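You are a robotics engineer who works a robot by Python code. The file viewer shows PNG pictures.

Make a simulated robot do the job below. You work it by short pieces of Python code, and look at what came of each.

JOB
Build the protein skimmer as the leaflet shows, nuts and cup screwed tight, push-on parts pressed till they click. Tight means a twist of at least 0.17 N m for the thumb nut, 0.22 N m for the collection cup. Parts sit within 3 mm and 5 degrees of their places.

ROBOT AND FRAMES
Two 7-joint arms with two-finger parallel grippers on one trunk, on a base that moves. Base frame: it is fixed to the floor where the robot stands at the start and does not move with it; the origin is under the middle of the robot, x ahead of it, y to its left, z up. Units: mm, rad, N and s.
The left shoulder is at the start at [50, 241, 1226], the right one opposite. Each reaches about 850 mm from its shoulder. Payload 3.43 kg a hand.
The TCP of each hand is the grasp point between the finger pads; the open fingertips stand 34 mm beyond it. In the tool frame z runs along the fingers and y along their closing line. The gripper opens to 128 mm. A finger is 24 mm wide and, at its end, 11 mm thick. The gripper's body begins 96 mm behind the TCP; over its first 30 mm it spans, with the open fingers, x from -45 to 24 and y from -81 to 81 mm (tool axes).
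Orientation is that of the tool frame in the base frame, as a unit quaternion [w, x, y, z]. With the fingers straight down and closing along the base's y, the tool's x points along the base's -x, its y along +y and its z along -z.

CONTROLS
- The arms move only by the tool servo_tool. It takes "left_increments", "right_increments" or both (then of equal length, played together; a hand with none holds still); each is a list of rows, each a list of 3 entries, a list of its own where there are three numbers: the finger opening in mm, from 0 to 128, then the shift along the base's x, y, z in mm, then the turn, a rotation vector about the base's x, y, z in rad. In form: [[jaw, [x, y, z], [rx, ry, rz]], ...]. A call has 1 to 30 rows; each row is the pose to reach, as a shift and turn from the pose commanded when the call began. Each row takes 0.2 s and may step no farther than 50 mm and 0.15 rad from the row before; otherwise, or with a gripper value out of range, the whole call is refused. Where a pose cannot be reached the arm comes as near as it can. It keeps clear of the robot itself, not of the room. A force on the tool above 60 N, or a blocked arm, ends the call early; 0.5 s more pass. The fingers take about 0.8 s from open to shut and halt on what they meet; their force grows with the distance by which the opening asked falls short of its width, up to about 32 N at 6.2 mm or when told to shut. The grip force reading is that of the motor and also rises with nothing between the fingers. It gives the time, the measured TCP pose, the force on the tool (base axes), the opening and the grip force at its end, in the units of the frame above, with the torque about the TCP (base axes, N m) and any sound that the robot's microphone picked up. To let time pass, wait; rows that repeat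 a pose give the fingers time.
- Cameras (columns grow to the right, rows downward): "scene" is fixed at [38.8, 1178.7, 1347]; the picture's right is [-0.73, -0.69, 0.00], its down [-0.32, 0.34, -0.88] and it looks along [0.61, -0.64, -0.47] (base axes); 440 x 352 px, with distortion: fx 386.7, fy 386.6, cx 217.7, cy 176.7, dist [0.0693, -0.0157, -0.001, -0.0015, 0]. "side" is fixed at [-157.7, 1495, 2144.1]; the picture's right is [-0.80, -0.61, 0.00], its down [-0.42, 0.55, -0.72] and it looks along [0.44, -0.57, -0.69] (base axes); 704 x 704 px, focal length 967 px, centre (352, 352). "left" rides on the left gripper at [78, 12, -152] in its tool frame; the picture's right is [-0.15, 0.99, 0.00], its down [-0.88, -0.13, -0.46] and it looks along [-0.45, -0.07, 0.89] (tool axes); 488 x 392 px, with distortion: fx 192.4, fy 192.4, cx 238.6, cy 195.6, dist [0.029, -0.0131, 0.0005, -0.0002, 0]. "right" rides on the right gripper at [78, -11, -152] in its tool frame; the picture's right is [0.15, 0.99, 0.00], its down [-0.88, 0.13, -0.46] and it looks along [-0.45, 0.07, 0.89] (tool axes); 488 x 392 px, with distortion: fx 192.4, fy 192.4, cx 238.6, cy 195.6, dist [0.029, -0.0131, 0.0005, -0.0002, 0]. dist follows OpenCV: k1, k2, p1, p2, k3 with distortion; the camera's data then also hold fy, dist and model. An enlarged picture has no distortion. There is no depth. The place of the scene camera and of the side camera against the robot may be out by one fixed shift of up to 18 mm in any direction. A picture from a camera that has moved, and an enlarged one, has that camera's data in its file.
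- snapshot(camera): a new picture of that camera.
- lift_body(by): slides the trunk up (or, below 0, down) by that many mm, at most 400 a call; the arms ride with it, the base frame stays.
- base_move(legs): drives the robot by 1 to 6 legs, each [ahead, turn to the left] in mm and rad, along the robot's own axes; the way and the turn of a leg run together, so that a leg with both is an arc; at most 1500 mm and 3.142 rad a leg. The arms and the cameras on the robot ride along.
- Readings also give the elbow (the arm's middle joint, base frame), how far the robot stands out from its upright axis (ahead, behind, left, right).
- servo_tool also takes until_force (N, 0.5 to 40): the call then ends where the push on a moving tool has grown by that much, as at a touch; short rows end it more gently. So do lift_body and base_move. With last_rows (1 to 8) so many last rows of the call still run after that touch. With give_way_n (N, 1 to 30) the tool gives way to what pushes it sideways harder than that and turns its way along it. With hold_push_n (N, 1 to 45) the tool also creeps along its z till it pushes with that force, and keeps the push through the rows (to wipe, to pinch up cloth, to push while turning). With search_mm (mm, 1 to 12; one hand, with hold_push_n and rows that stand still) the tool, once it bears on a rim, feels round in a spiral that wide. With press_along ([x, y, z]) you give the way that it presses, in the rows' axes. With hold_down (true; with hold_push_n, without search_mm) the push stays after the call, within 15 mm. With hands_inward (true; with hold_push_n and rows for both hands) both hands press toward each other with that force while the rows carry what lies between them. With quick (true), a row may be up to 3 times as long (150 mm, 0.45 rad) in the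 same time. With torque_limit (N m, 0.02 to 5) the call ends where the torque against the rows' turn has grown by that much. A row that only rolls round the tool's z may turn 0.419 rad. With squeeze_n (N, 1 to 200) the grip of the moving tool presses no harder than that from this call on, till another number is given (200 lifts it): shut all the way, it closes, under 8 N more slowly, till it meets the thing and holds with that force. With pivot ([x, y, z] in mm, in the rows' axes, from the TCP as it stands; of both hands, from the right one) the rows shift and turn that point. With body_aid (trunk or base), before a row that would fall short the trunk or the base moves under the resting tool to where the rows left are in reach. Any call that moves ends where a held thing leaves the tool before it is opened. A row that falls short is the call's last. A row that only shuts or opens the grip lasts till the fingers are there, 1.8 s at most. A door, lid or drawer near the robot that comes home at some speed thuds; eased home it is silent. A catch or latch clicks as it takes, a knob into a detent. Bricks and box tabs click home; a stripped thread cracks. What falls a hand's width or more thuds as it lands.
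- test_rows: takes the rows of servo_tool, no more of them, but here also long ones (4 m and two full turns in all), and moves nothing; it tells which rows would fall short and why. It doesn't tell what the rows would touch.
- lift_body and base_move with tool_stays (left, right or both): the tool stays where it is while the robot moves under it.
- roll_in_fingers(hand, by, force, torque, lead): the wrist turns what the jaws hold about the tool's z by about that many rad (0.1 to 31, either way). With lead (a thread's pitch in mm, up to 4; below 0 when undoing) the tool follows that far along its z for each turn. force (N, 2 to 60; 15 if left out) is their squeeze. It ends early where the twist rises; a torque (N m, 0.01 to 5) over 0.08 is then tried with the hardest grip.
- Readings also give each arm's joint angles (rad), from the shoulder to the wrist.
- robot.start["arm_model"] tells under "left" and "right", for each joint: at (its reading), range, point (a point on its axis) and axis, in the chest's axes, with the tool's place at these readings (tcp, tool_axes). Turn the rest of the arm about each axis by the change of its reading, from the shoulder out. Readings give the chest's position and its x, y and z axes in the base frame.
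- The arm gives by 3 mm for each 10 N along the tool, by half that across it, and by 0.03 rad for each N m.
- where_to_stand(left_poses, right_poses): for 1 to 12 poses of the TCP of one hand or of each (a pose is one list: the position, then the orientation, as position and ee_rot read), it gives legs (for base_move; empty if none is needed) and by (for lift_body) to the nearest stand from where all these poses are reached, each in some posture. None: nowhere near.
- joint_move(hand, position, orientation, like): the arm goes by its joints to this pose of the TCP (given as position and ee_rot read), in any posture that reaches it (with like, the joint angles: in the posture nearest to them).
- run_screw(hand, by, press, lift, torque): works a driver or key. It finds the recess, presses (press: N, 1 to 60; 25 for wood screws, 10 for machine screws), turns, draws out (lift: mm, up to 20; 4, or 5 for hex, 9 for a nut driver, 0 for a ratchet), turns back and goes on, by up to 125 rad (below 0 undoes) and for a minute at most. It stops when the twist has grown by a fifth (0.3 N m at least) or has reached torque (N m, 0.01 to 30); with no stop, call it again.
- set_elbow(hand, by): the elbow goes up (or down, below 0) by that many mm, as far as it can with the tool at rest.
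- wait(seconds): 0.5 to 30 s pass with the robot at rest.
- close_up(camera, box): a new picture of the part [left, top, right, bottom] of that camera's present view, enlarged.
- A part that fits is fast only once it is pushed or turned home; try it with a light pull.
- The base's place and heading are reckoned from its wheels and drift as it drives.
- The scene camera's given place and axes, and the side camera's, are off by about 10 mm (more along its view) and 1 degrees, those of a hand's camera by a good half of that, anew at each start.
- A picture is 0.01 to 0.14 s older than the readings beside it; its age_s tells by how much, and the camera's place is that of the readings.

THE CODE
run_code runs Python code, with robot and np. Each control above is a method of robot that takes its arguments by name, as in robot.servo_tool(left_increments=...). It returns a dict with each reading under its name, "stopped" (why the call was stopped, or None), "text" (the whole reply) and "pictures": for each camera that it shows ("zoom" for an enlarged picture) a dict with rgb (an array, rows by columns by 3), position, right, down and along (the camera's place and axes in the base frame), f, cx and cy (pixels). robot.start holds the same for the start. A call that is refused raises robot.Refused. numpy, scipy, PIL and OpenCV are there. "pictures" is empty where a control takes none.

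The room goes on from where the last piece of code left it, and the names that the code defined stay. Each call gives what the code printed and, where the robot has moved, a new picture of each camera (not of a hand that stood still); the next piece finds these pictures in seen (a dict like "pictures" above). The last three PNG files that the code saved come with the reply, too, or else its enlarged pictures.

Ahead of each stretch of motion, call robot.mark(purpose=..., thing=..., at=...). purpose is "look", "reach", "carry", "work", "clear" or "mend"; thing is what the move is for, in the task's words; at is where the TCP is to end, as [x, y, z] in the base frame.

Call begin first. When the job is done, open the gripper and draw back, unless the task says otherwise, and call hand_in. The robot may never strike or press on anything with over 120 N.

Request:
begin()

```text
The code runs in /workdir/runs/start0.
t: 0.0
left_position: [339.6, 419.0, 1063.3]
left_ee_rot: [-0.001, 0.0, 1.0, 0.0]
left_ft_force: [-1.2, -0.6, 0.2]
left_wrist_torque: [-0.02, 0.03, 0.03]
left_finger_gap: 127.9
left_finger_force: 0.0
left_joint angles: [0.068, 1.805, 0.035, 2.065, 1.826, -1.55, 0.489]
left_elbow: [62.9, 543.1, 1298.3]
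right_position: [440.2, 16.1, 1087.9]
right_ee_rot: [0.0, 0.0, 1.0, 0.001]
right_ft_force: [-0.1, -0.3, 0.8]
right_wrist_torque: [-0.03, -0.02, -0.01]
right_finger_gap: 128.0
right_finger_force: 0.0
right_joint angles: [2.306, -0.005, -2.208, 1.48, -0.698, 1.18, -2.093]
right_elbow: [287.4, -222.0, 1424.1]
trunk travel left (down, up): [-397.0, 4.0]
robot x, y, heading: [-2.0, 2.1, -0.002]
stands out: [487.0, 280.0, 610.0, 302.0]
chest position: [0.5, 0.4, 1227.0]
chest axes: [[1.0, 0.0, 0.0], [0.0, 1.0, 0.0], [0.0, 0.0, 1.0]]
at 0 s; pictures: scene, right, left, side
```

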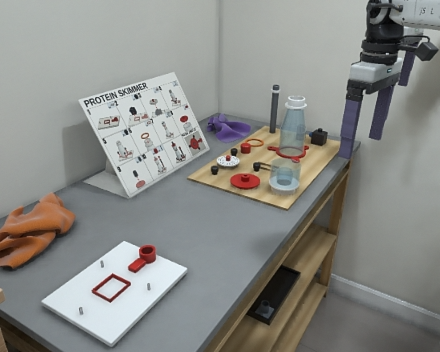

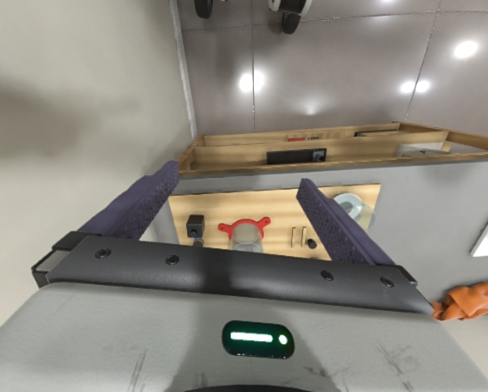

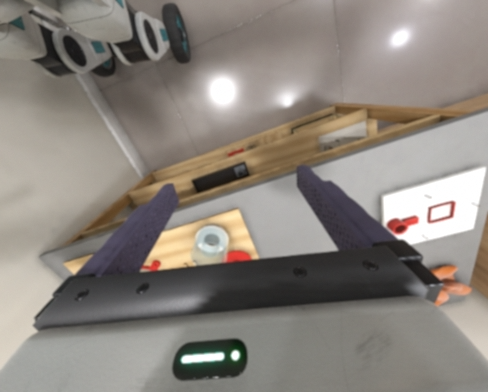

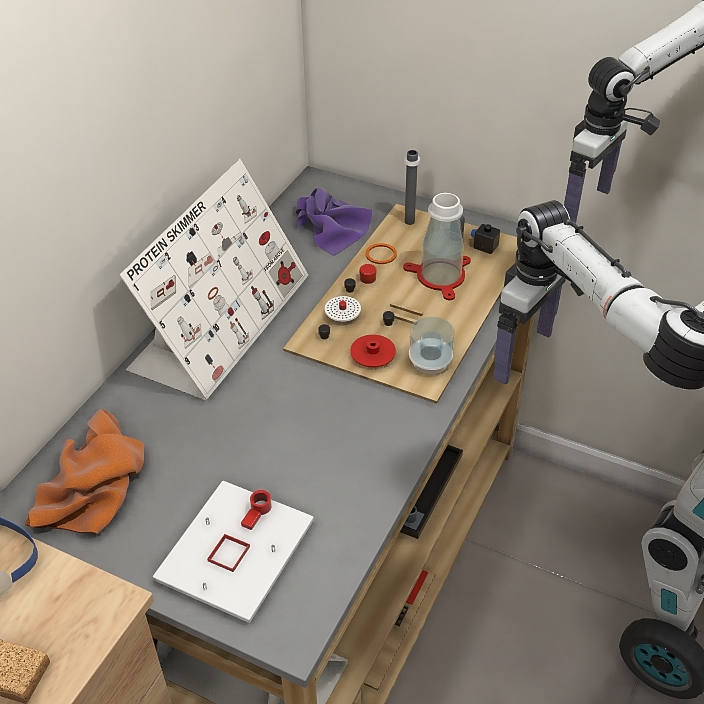

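```python
from PIL import Image
import cv2
def save(p,name):
    Image.fromarray(p['rgb']).save(name)
r=robot.close_up(camera='side',box=[115,155,315,400]); p=r['pictures']['zoom']; save(p,'a.png'); print(p['rgb'].shape, {k:v for k,v in p.items() if k!='rgb'})
r=robot.close_up(camera='scene',box=[75,65,215,200]); p=r['pictures']['zoom']; save(p,'b.png')
r=robot.close_up(camera='side',box=[280,140,530,410]); p=r['pictures']['zoom']; save(p,'c.png')
print(robot.start.keys()); print(robot.start['arm_model'])
```

```text
(704, 704, 3) {'position': array([-157.7, 1495. , 2144.1]), 'right': array([-0.7957, -0.6057,  0.    ]), 'down': array([-0.4201,  0.5519, -0.7204]), 'along': array([ 0.4364, -0.5732, -0.6936]), 'f': 2779.0, 'cx': 745.7, 'cy': 566.1, 'age_s': 0.016}
dict_keys(['stopped', 'text', 't', 'left_position', 'left_ee_rot', 'left_ft_force', 'left_wrist_torque', 'left_finger_gap', 'left_finger_force', 'left_joint angles', 'left_elbow', 'right_position', 'right_ee_rot', 'right_ft_force', 'right_wrist_torque', 'right_finger_gap', 'right_finger_force', 'right_joint angles', 'right_elbow', 'trunk travel left (down, up)', 'robot x, y, heading', 'stands out', 'chest position', 'chest axes', 'pictures', 'arm_model'])
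{'left': {'at': [0.06807, 1.80519, 0.03456, 2.06525, 1.82561, -1.55003, 0.48852], 'range': [[-1.15192, 2.96706], [-0.40143, 2.56563], [-2.56563, 2.56563], [0.03491, 2.51327], [-2.86234, 2.86234], [-2.00713, 2.00713], [-3.00197, 3.00197]], 'point': [[50.0, 176.7, 0.0], [50.0, 241.1, 0.0], [48.5, 331.6, 21.6], [65.0, 542.5, 73.9], [158.9, 514.6, 76.9], [339.1, 418.9, 72.8], [339.1, 418.9, 17.8]], 'axis': [[0.0, -1.0, 0.0], [0.9977, 0.0, 0.0681], [0.0158, -0.9727, -0.2317], [0.1007, 0.2321, -0.9675], [-0.8831, 0.4687, 0.0205], [-0.4688, -0.8833, -0.0002], [-0.0003, 0.0, 1.0]], 'slides': [False, False, False, False, False, False, False], 'tcp': [339.2, 418.9, -163.2], 'tool_axes': [[-1.0, -0.0007, -0.0003], [-0.0007, 1.0, 0.0], [0.0003, 0.0, -1.0]]}, 'right': {'at': [2.3061, -0.00541, -2.20697, 1.47969, -0.69813, 1.18019, -2.09248], 'range': [[-1.15192, 2.96706], [-0.40143, 2.56563], [-2.56563, 2.56563], [0.03491, 2.51327], [-2.86234, 2.86234], [-2.00713, 2.00713], [-3.00197, 3.00197]], 'point': [[50.0, -176.8, 0.0], [50.0, -241.2, 0.0], [119.0, -240.6, 62.4], [287.8, -223.4, 199.1], [346.1, -147.8, 176.7], [440.2, 15.7, 99.1], [440.2, 15.7, 44.1]], 'axis': [[0.0, -1.0, 0.0], [0.6708, 0.0, -0.7416], [0.7416, 0.0054, 0.6708], [-0.542, 0.5942, 0.5943], [0.4612, 0.8015, -0.3807], [-0.8668, 0.4987, -0.0001], [0.0002, 0.0, -1.0]], 'slides': [False, False, False, False, False, False, False], 'tcp': [440.3, 15.7, -136.9], 'tool_axes': [[-1.0, 0.0004, -0.0002], [0.0004, 1.0, 0.0], [0.0002, 0.0, -1.0]]}}
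at 0 s; pictures: a.png, b.png, c.png
```

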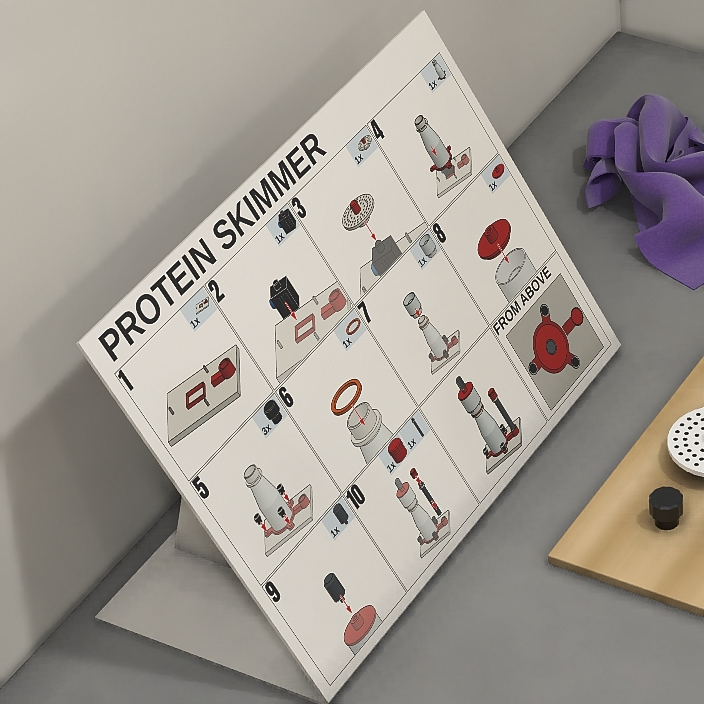

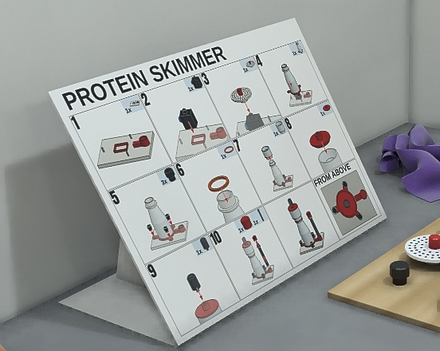

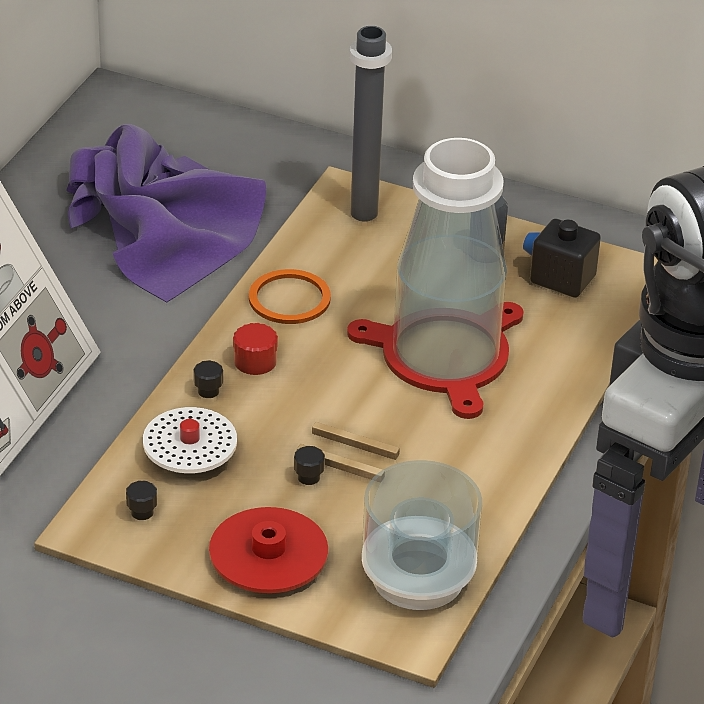

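```python
def cu(cam,box):
    return robot.close_up(camera=cam,box=[float(b) for b in box])['pictures']['zoom']
def ray(p,u,v):
    fx=p['f']; fy=p.get('fy',fx)
    if p.get('dist') is not None:
        K=np.array([[fx,0,p['cx']],[0,fy,p['cy']],[0,0,1]])
        x,y=cv2.undistortPoints(np.array([[[u,v]]],float),K,np.array(p['dist'],float))[0,0]
    else:
        x=(u-p['cx'])/fx; y=(v-p['cy'])/fy
    d=x*np.array(p['right'])+y*np.array(p['down'])+np.array(p['along'])
    return np.array(p['position'],float), d/np.linalg.norm(d)
def proj(p,X):
    X=np.atleast_2d(np.array(X,float))-np.array(p['position'])
    z=X@np.array(p['along']); x=X@np.array(p['right'])/z; y=X@np.array(p['down'])/z
    if p.get('dist') is not None:
        k1,k2,p1,p2,k3=p['dist']; r2=x*x+y*y; k=1+k1*r2+k2*r2**2+k3*r2**3
        x,y=x*k+2*p1*x*y+p2*(r2+2*x*x), y*k+p1*(r2+2*y*y)+2*p2*x*y
    return np.stack([p['cx']+p['f']*x, p['cy']+p.get('fy',p['f'])*y],-1).squeeze()
def onz(p,u,v,z):
    o,d=ray(p,u,v); return o+d*(z-o[2])/d[2]
def tri(obs):
    A=np.zeros((3,3)); b=np.zeros(3)
    for p,u,v in obs:
        o,d=ray(p,u,v); M=np.eye(3)-np.outer(d,d); A+=M; b+=M@o
    X=np.linalg.solve(A,b)
    return X,[np.linalg.norm(np.cross(X-ray(p,u,v)[0],ray(p,u,v)[1])) for p,u,v in obs]
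S0=robot.start['pictures']
print({k:{a:b for a,b in v.items() if a!='rgb'} for k,v in S0.items()})
side=S0['side']
# leaflet corners in first zoom
pz=dict(f=2779.0,cx=745.7,cy=566.1)
c=np.array([[78,343],[423,11],[621,346],[329,702]],float)
cs=(c-[pz['cx'],pz['cy']])/pz['f']*967+352
W,H=2400,1750
Hm=cv2.getPerspectiveTransform(np.float32([[0,0],[W,0],[W,H],[0,H]]),np.float32(cs))
out=np.zeros((H,W,3),np.uint8)
for i in range(4):
  for j in range(3):
    x0,x1,y0,y1=i*W//4,(i+1)*W//4,j*H//3,(j+1)*H//3
    q=cv2.perspectiveTransform(np.float32([[[x0,y0],[x1,y0],[x1,y1],[x0,y1]]]),Hm)[0]
    m=(q.min(0)+q.max(0))/2; h=max((q.max(0)-q.min(0)).max()/2+2,30)
    p=cu('side',[m[0]-h,m[1]-h,m[0]+h,m[1]+h])
    s=p['f']/967
    A=np.array([[s,0,p['cx']-352*s],[0,s,p['cy']-352*s],[0,0,1]])
    w=cv2.warpPerspective(p['rgb'],A@Hm,(W,H),flags=cv2.WARP_INVERSE_MAP|cv2.INTER_CUBIC)
    out[y0:y1,x0:x1]=w[y0:y1,x0:x1]
leaf=out
Image.fromarray(out[200:760]).save('l1.png');Image.fromarray(out[690:1250]).save('l2.png');Image.fromarray(out[1190:]).save('l3.png')
```

```text
{'scene': {'position': array([  38.8, 1178.7, 1347. ]), 'right': array([-0.7263, -0.6874,  0.    ]), 'down': array([-0.3228,  0.3411, -0.8829]), 'along': array([ 0.6069, -0.6412, -0.4696]), 'f': 386.7, 'cx': 217.7, 'cy': 176.7, 'fy': 386.6, 'dist': array([ 0.0693, -0.0157, -0.001 , -0.0015,  0.    ]), 'model': 'radial', 'age_s': 0.02}, 'right': {'position': array([ 362.1,    5.9, 1242.5]), 'right': array([-0.1469,  0.9892, -0.0017]), 'down': array([0.8801, 0.1314, 0.4562]), 'along': array([ 0.4514,  0.0654, -0.8899]), 'f': 192.4, 'cx': 238.6, 'cy': 195.6, 'fy': 192.4, 'dist': array([ 0.029 , -0.0131,  0.0005, -0.0002,  0.    ]), 'model': 'radial', 'age_s': 0.032}, 'left': {'position': array([ 261.9,  429.8, 1214. ]), 'right':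 array([ 1.452e-01,  9.894e-01, -1.000e-04]), 'down': array([ 0.8811, -0.1293,  0.4549]), 'along': array([ 0.4501, -0.0661, -0.8906]), 'f': 192.4, 'cx': 238.6, 'cy': 195.6, 'fy': 192.4, 'dist': array([ 0.029 , -0.0131,  0.0005, -0.0002,  0.    ]), 'model': 'radial', 'age_s': 0.04}, 'side': {'position': array([-157.7, 1495. , 2144.1]), 'right': array([-0.7957, -0.6057,  0.    ]), 'down': array([-0.4201,  0.5519, -0.7204]), 'along': array([ 0.4364, -0.5732, -0.6936]), 'f': 967.1, 'cx': 352.0, 'cy': 352.0, 'age_s': 0.016}}
at 0 s; pictures: none, as the robot has not moved
```

View /workdir/runs/start0/l1.png

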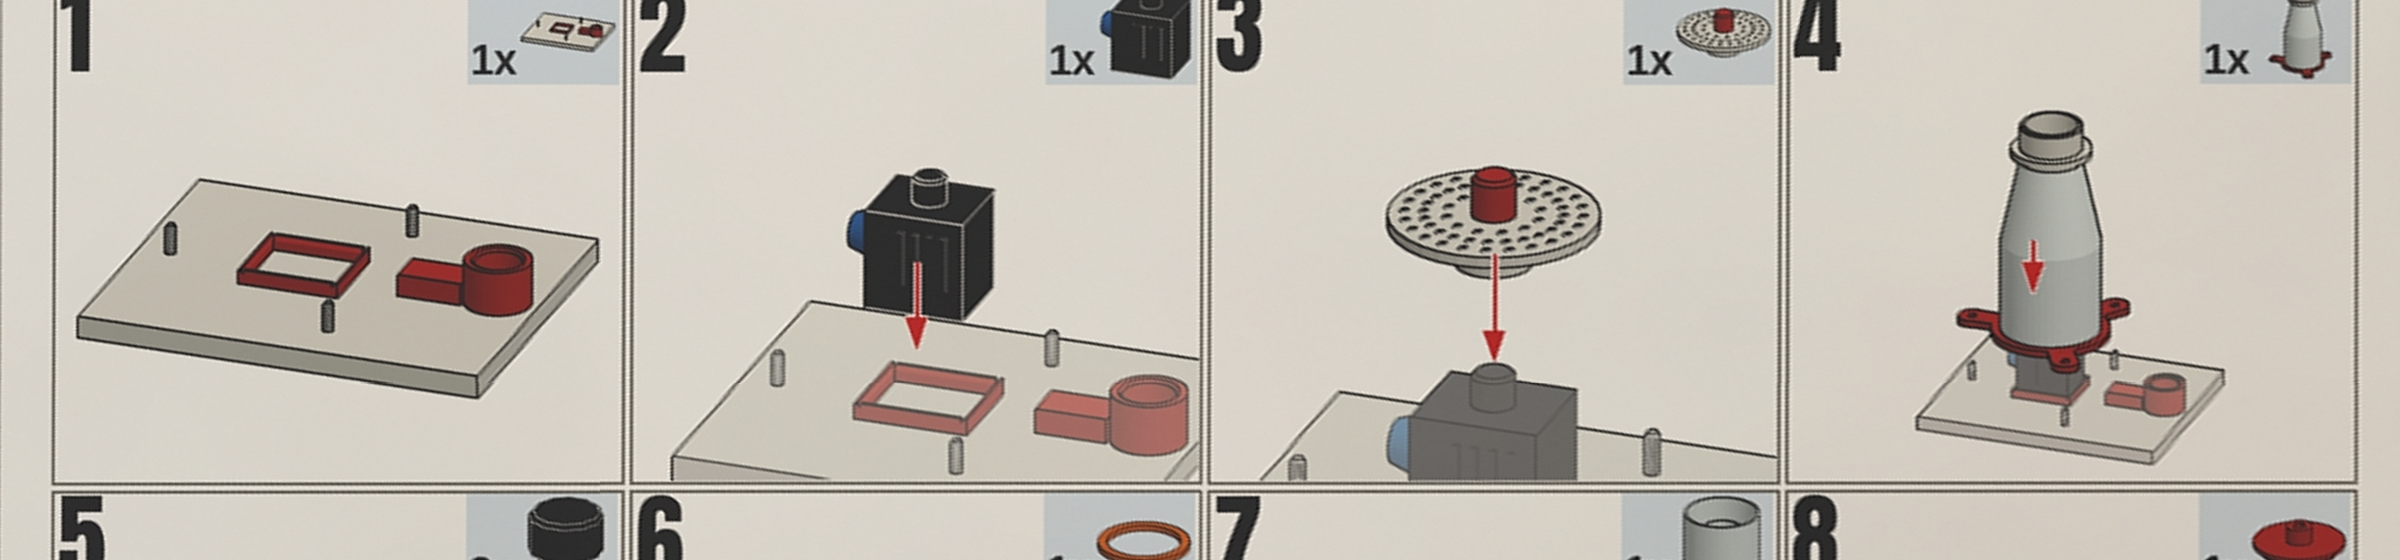

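View /workdir/runs/start0/l2.png

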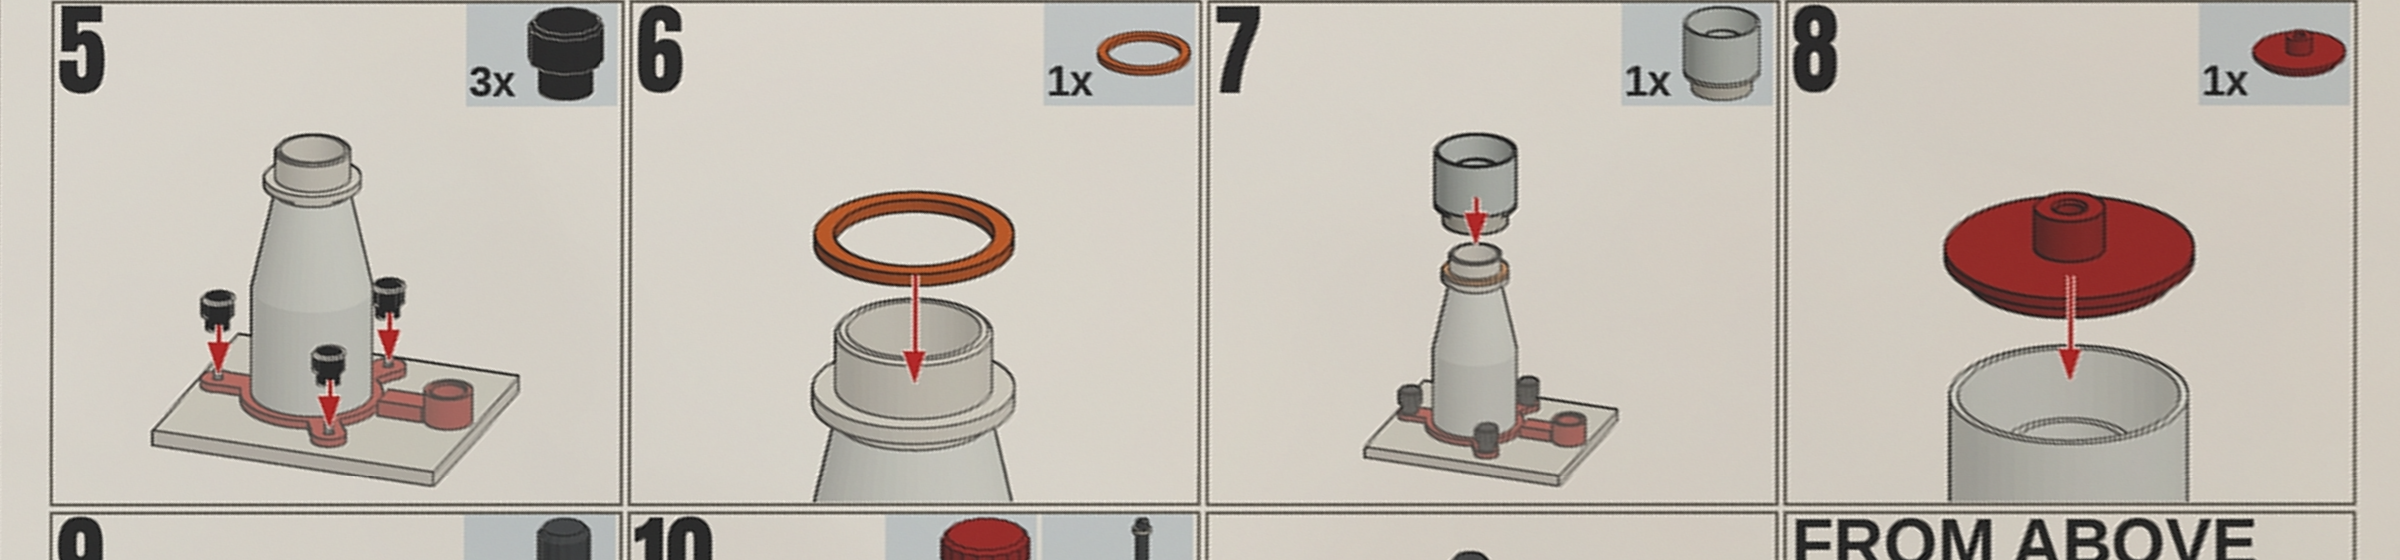

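View /workdir/runs/start0/l3.png

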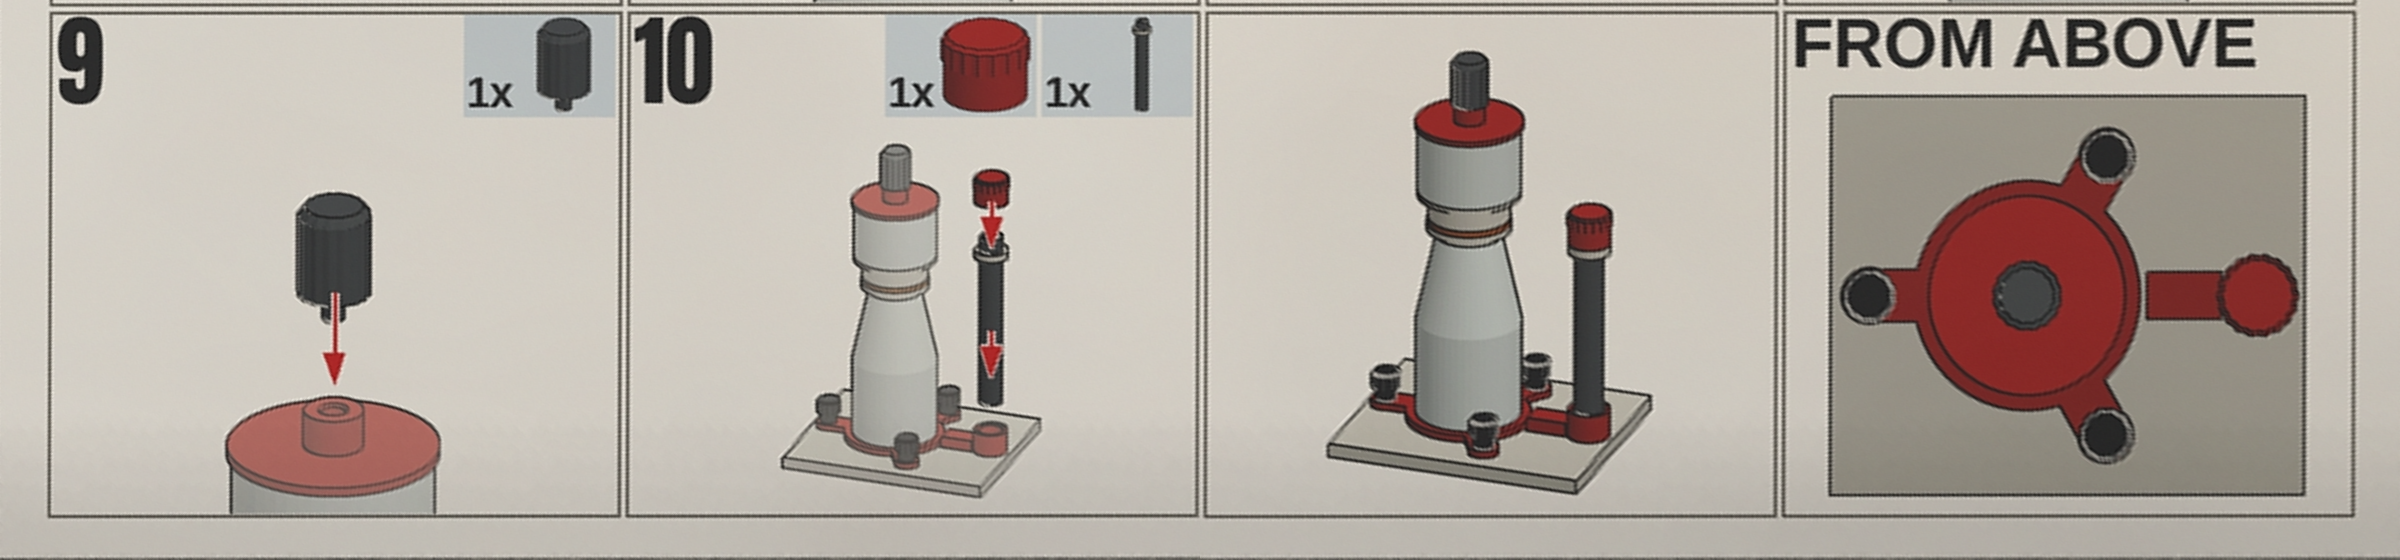

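```python
Z={}
Z['side_base']=cu('side',[145,465,325,645]); save(Z['side_base'],'a.png')
Z['scene_base']=cu('scene',[35,228,195,352]); save(Z['scene_base'],'b.png')
Z['scene_tray']=cu('scene',[180,75,350,215]); save(Z['scene_tray'],'c.png')
```

```text
at 0 s; pictures: a.png, b.png, c.png
```

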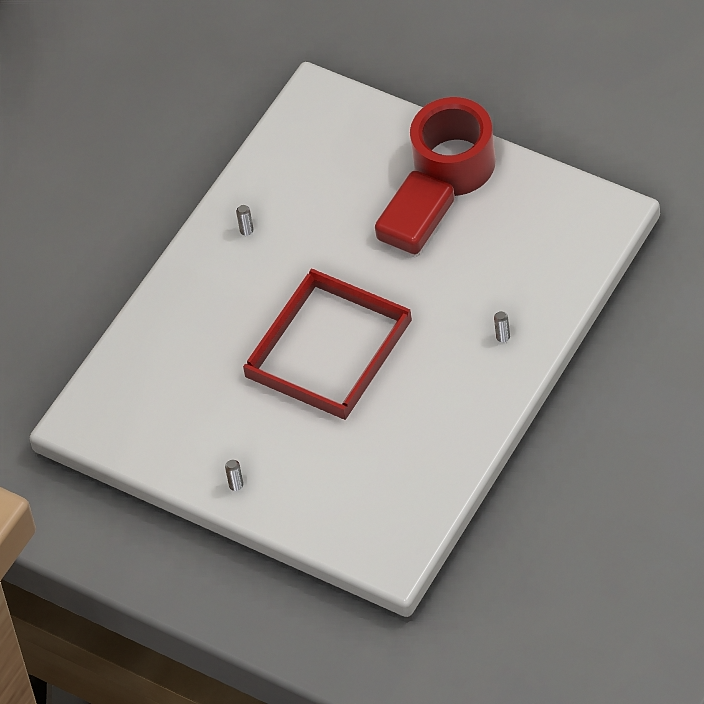

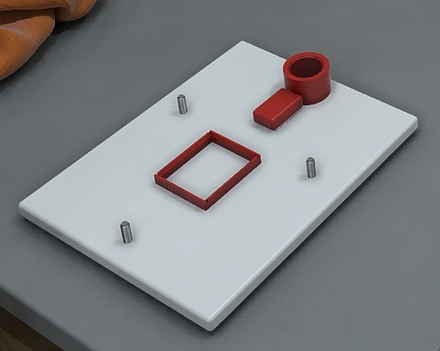

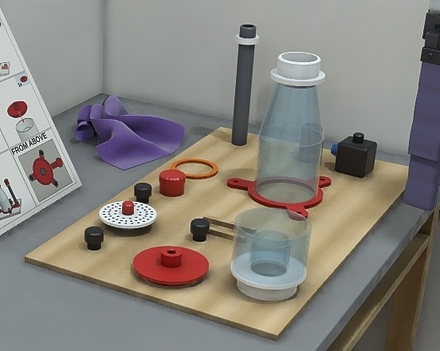

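```python
Z['r_tray']=cu('right',[160,170,290,274]); save(Z['r_tray'],'a.png')
Z['r_tray2']=cu('right',[270,170,400,274]); save(Z['r_tray2'],'b.png')
Z['l_base']=cu('left',[368,155,488,251]); save(Z['l_base'],'c.png')
```

```text
at 0 s; pictures: a.png, b.png, c.png
```

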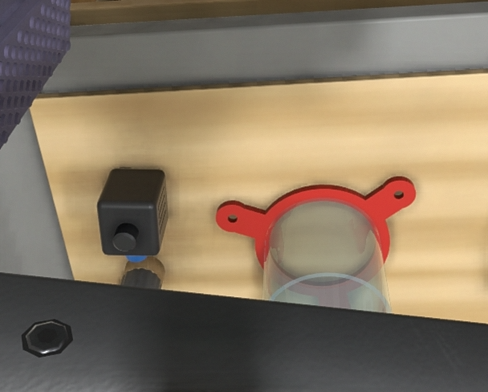

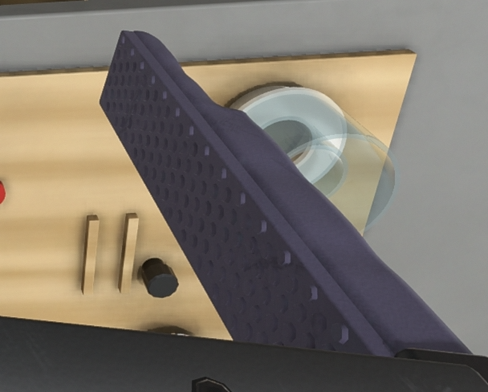

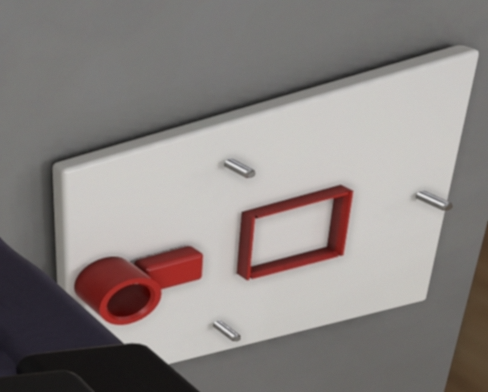

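```python
Z['side_t1']=cu('side',[395,175,515,295]); save(Z['side_t1'],'a.png')
Z['side_t2']=cu('side',[305,230,425,350]); save(Z['side_t2'],'b.png')
Z['side_t3']=cu('side',[345,280,465,400]); save(Z['side_t3'],'c.png')
```

```text
at 0 s; pictures: a.png, b.png, c.png
```

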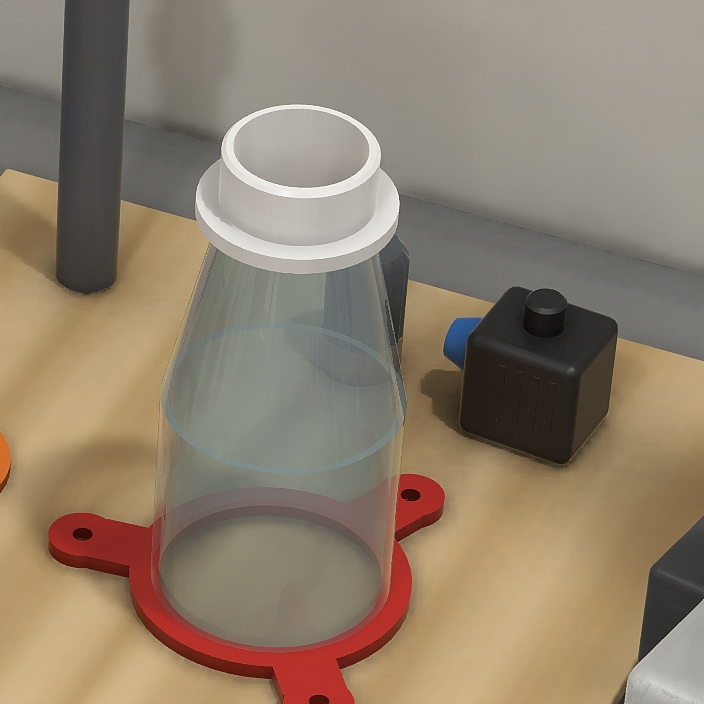

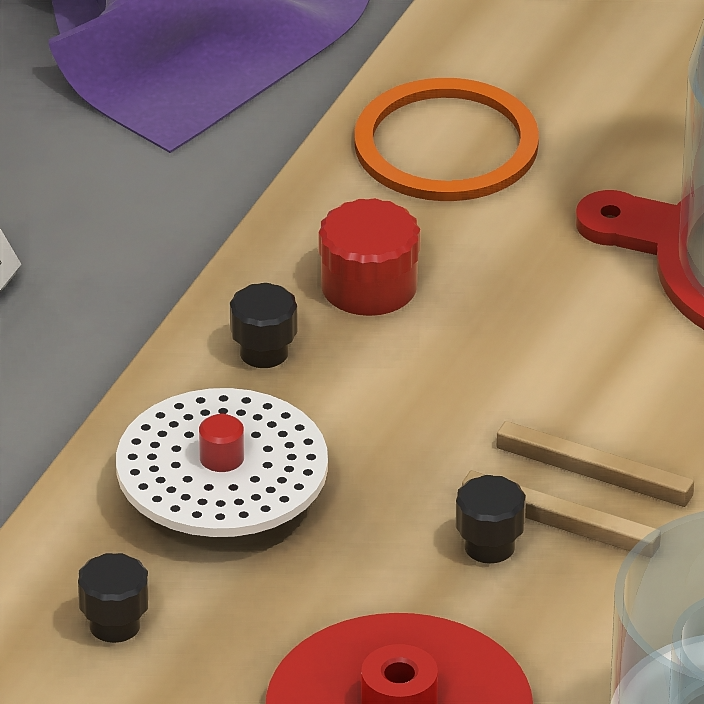

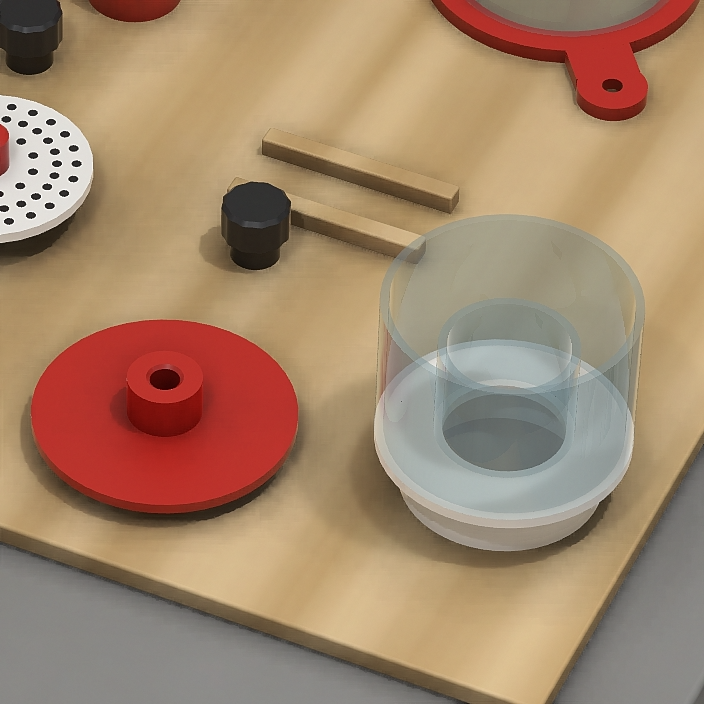

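```python
Z['scene_t1']=cu('scene',[260,105,335,165]); save(Z['scene_t1'],'a.png')
Z['scene_t2']=cu('scene',[200,128,275,188]); save(Z['scene_t2'],'b.png')
Z['scene_t3']=cu('scene',[228,145,303,205]); save(Z['scene_t3'],'c.png')
```

```text
at 0 s; pictures: a.png, b.png, c.png
```

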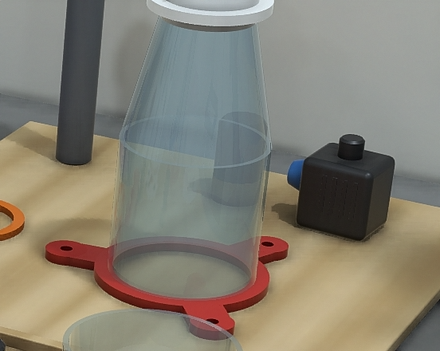

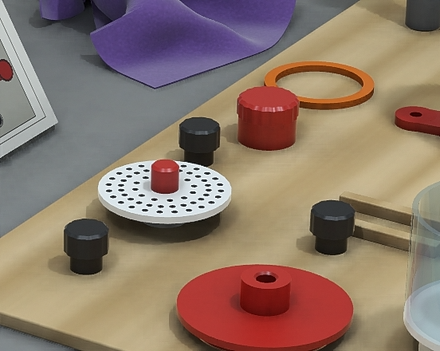

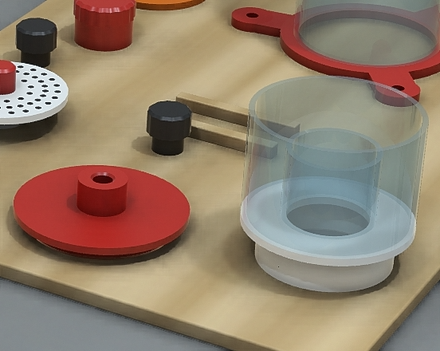

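```python
OBS={
'studA':[('side_base',233,464),('scene_base',125,224),('l_base',447,204)],
'studB':[('side_base',243.5,209),('scene_base',181.5,96),('l_base',235,336)],
'studC':[('side_base',501.5,315),('scene_base',310.5,159.5),('l_base',249,173)],
'sock':[('side_base',451.5,130),('scene_base',306,66),('l_base',133,301)],
'pumptop':[('side_t1',546,301),('scene_t1',351.5,139),('r_tray',124,241)],
'ear1':[('side_t1',82,534),('scene_t1',66.5,248)],
'ear2':[('side_t1',410.5,495),('scene_t1',267,244),('r_tray',232,218)],
'ear3':[('side_t3',612,85.5),('scene_t1',212,321.5),('r_tray',399,195)],
'nut1':[('side_t2',113.5,575),('scene_t2',86,228)],
'nut2':[('side_t2',263.5,303),('scene_t2',199.5,125)],
'nut3':[('side_t2',491,496),('scene_t2',332,209),('r_tray2',163,285)],
'diff':[('side_t2',221,428),('scene_t2',164.5,164)],
'cap':[('side_t2',369.5,229),('scene_t2',268,98)],
'ring':[('side_t2',447,135),('scene_t2',319.5,82)],
'lid':[('side_t2',399.5,670),('scene_t2',265.5,277)],
'cup':[('side_t3',512,303),('scene_t3',338,114)],
}
np.set_printoptions(precision=2,suppress=True,linewidth=160)
for k,o in OBS.items():
    X,e=tri([(Z[a],u,v) for a,u,v in o]); X2,e2=tri([(Z[a],u,v) for a,u,v in o[:2]]); print(k,X,np.array(e),X2)
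```

```text
studA [564.04 964.34 807.38] [17.34 12.87 10.3 ] [513.58 990.06 867.93]
studB [648.67 868.67 807.44] [17.26 13.85 10.23] [604.05 895.01 853.61]
studC [525.64 842.83 805.84] [18.54 13.19 10.68] [482.97 873.75 858.95]
sock [600.66 787.55 816.55] [18.2  13.9  11.01] [564.22 813.95 854.45]
pumptop [679.4  -67.66 842.91] [23.96 18.64 10.89] [ 702.14 -120.87  808.8 ]
ear1 [789.48  69.48 767.55] [18.86 18.86] [789.48  69.48 767.55]
ear2 [689.57   3.64 789.77] [23.64 18.51 10.48] [710.64 -42.73 756.42]
ear3 [650.81 124.94 789.94] [22.47 17.64  9.76] [667.93  87.96 760.56]
nut1 [780.39 384.18 807.3 ] [17.77 17.77] [780.39 384.18 807.3 ]
nut2 [837.4  225.37 797.76] [18.52 18.52] [837.4  225.37 797.76]
nut3 [703.67 271.46 808.28] [20.39 17.57  6.76] [712.11 255.86 793.47]
diff [796.21 303.31 811.86] [18.04 18.04] [796.21 303.31 811.86]
cap [833.5  165.55 797.09] [18.74 18.74] [833.5  165.55 797.09]
ring [864.69  73.19 769.9 ] [19.19 19.19] [864.69  73.19 769.9 ]
lid [677.96 356.21 802.13] [17.8 17.8] [677.96 356.21 802.13]
cup [581.94 289.47 845.04] [17.09 17.09] [581.94 289.47 845.04]
at 0 s; pictures: none, as the robot has not moved
```

```python
Z['side_lf']=cu('side',[465,275,585,395]); save(Z['side_lf'],'a.png')
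Z['side_rf']=cu('side',[535,115,655,235]); save(Z['side_rf'],'b.png')
Z['scene_lf']=cu('scene',[310,60,440,164]); save(Z['scene_lf'],'c.png')
print({k:v for k,v in robot.start.items() if k not in('pictures','arm_model','text')})
```

```text
{'stopped': None, 't': 0.0, 'left_position': [339.6, 419.0, 1063.3], 'left_ee_rot': [-0.001, 0.0, 1.0, 0.0], 'left_ft_force': [-1.2, -0.6, 0.2], 'left_wrist_torque': [-0.02, 0.03, 0.03], 'left_finger_gap': 127.9, 'left_finger_force': 0.0, 'left_joint angles': [0.068, 1.805, 0.035, 2.065, 1.826, -1.55, 0.489], 'left_elbow': [62.9, 543.1, 1298.3], 'right_position': [440.2, 16.1, 1087.9], 'right_ee_rot': [0.0, 0.0, 1.0, 0.001], 'right_ft_force': [-0.1, -0.3, 0.8], 'right_wrist_torque': [-0.03, -0.02, -0.01], 'right_finger_gap': 128.0, 'right_finger_force': 0.0, 'right_joint angles': [2.306, -0.005, -2.208, 1.48, -0.698, 1.18, -2.093], 'right_elbow': [287.4, -222.0, 1424.1], 'trunk travel left (down, up)': [-397.0, 4.0], 'robot x, y, heading': [-2.0, 2.1, -0.002], 'stands out': [487.0, 280.0, 610.0, 302.0], 'chest position': [0.5, 0.4, 1227.0], 'chest axes': [[1.0, 0.0, 0.0], [0.0, 1.0, 0.0], [0.0, 0.0, 1.0]]}
at 0 s; pictures: a.png, b.png, c.png
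```

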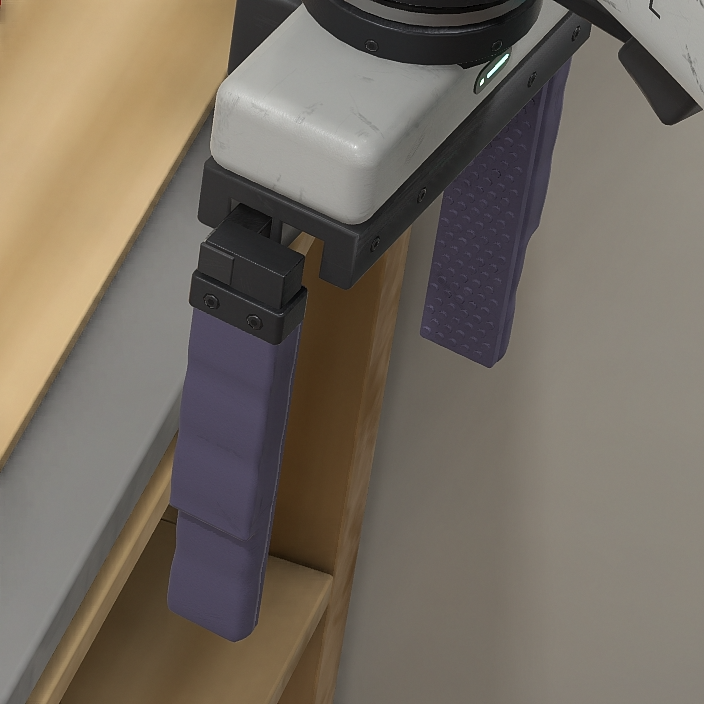

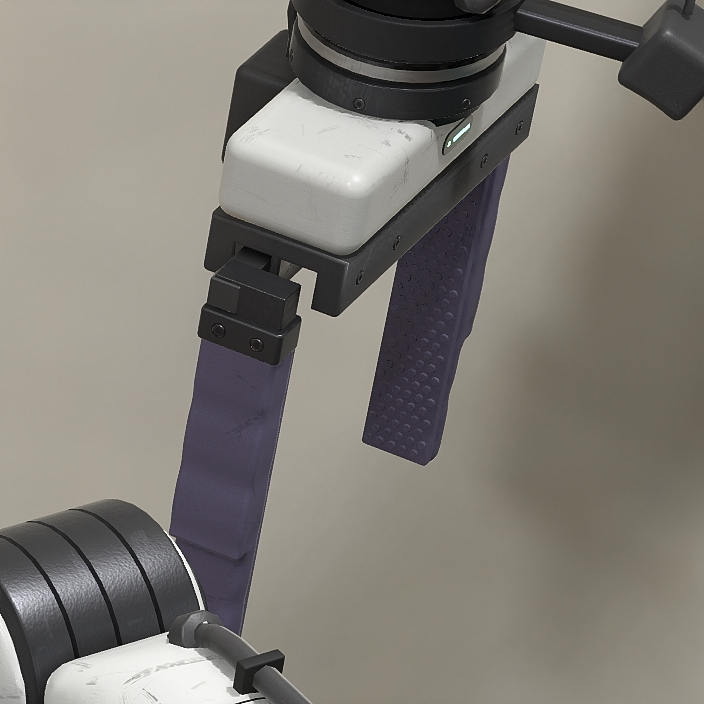

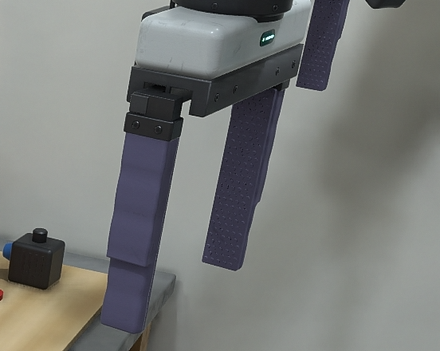

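```python
Z['l_tray']=cu('left',[135,180,275,292]); save(Z['l_tray'],'a.png')
Z['l_rob']=cu('left',[0,0,244,196]); save(Z['l_rob'],'b.png')
Z['side_rob']=cu('side',[424,424,704,704]); save(Z['side_rob'],'c.png')
Z['side_tray']=cu('side',[280,140,530,410])
```

```text
at 0 s; pictures: a.png, b.png, c.png
```

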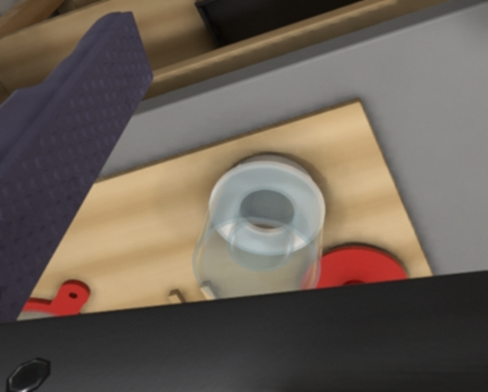

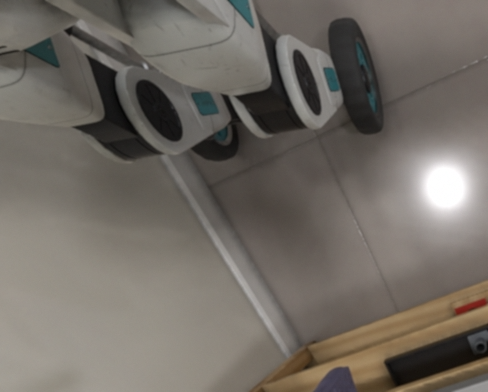

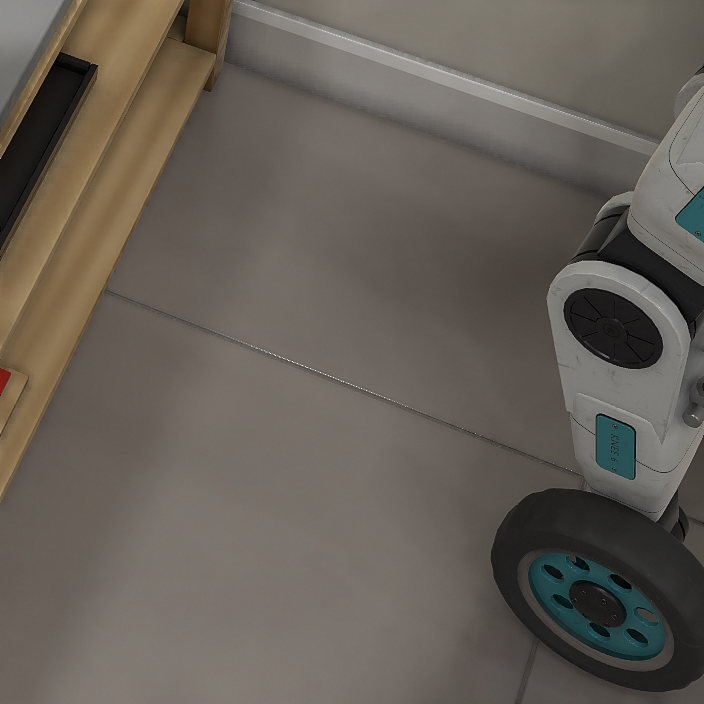

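```python
def mont(ps,name,cols=2,scale=1):
    ims=[(p['rgb'] if isinstance(p,dict) else p) for p in ps]
    h=max(i.shape[0] for i in ims); w=max(i.shape[1] for i in ims)
    rows=(len(ims)+cols-1)//cols
    M=np.zeros((rows*h,cols*w,3),np.uint8)
    for k,i in enumerate(ims): M[(k//cols)*h:(k//cols)*h+i.shape[0],(k%cols)*w:(k%cols)*w+i.shape[1]]=i
    if scale!=1: M=cv2.resize(M,None,fx=scale,fy=scale,interpolation=cv2.INTER_CUBIC)
    Image.fromarray(M).save(name)
SZ={'left':(488,392),'right':(488,392),'side':(704,704),'scene':(440,352)}
def cuc(cam,u,v,zoom=6):
    w,h=SZ[cam]; a,b=w/zoom/2,h/zoom/2
    u=min(max(u,a),w-a); v=min(max(v,b),h-b)
    p=cu(cam,[u-a,v-b,u+a,v+b]); p['cam']=cam
    return p
Z['l_f1']=cuc('left',165,200); Z['l_f2']=cuc('left',310,185)
Z['r_f1']=cuc('right',165,180); Z['r_f2']=cuc('right',310,195)
mont([Z['l_f1'],Z['l_f2'],Z['r_f1'],Z['r_f2']],'a.png')
for k in ['l_f1','l_f2','r_f1','r_f2','l_tray','l_base']: print(k,{a:b for a,b in Z[k].items() if a!='rgb'})
```

```text
l_f1 {'position': array([ 261.9,  429.8, 1214. ]), 'right': array([ 0.15,  0.99, -0.  ]), 'down': array([ 0.88, -0.13,  0.45]), 'along': array([ 0.45, -0.07, -0.89]), 'f': 1153.5, 'cx': 682.2, 'cy': 169.7, 'age_s': 0.04, 'cam': 'left'}
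l_f2 {'position': array([ 261.9,  429.8, 1214. ]), 'right': array([ 0.15,  0.99, -0.  ]), 'down': array([ 0.88, -0.13,  0.45]), 'along': array([ 0.45, -0.07, -0.89]), 'f': 1153.5, 'cx': -181.5, 'cy': 259.3, 'age_s': 0.04, 'cam': 'left'}
r_f1 {'position': array([ 362.1,    5.9, 1242.5]), 'right': array([-0.15,  0.99, -0.  ]), 'down': array([0.88, 0.13, 0.46]), 'along': array([ 0.45,  0.07, -0.89]), 'f': 1155.1, 'cx': 682.5, 'cy': 289.1, 'age_s': 0.032, 'cam': 'right'}
r_f2 {'position': array([ 362.1,    5.9, 1242.5]), 'right': array([-0.15,  0.99, -0.  ]), 'down': array([0.88, 0.13, 0.46]), 'along': array([ 0.45,  0.07, -0.89]), 'f': 1153.5, 'cx': -181.5, 'cy': 199.5, 'age_s': 0.032, 'cam': 'right'}
l_tray {'position': array([ 261.9,  429.8, 1214. ]), 'right': array([ 0.15,  0.99, -0.  ]), 'down': array([ 0.88, -0.13,  0.45]), 'along': array([ 0.45, -0.07, -0.89]), 'f': 674.5, 'cx': 360.5, 'cy': 55.3, 'age_s': 0.04}
l_base {'position': array([ 261.9,  429.8, 1214. ]), 'right': array([ 0.15,  0.99, -0.  ]), 'down': array([ 0.88, -0.13,  0.45]), 'along': array([ 0.45, -0.07, -0.89]), 'f': 789.6, 'cx': -525.2, 'cy': 166.1, 'age_s': 0.04}
at 0 s; pictures: a.png
```

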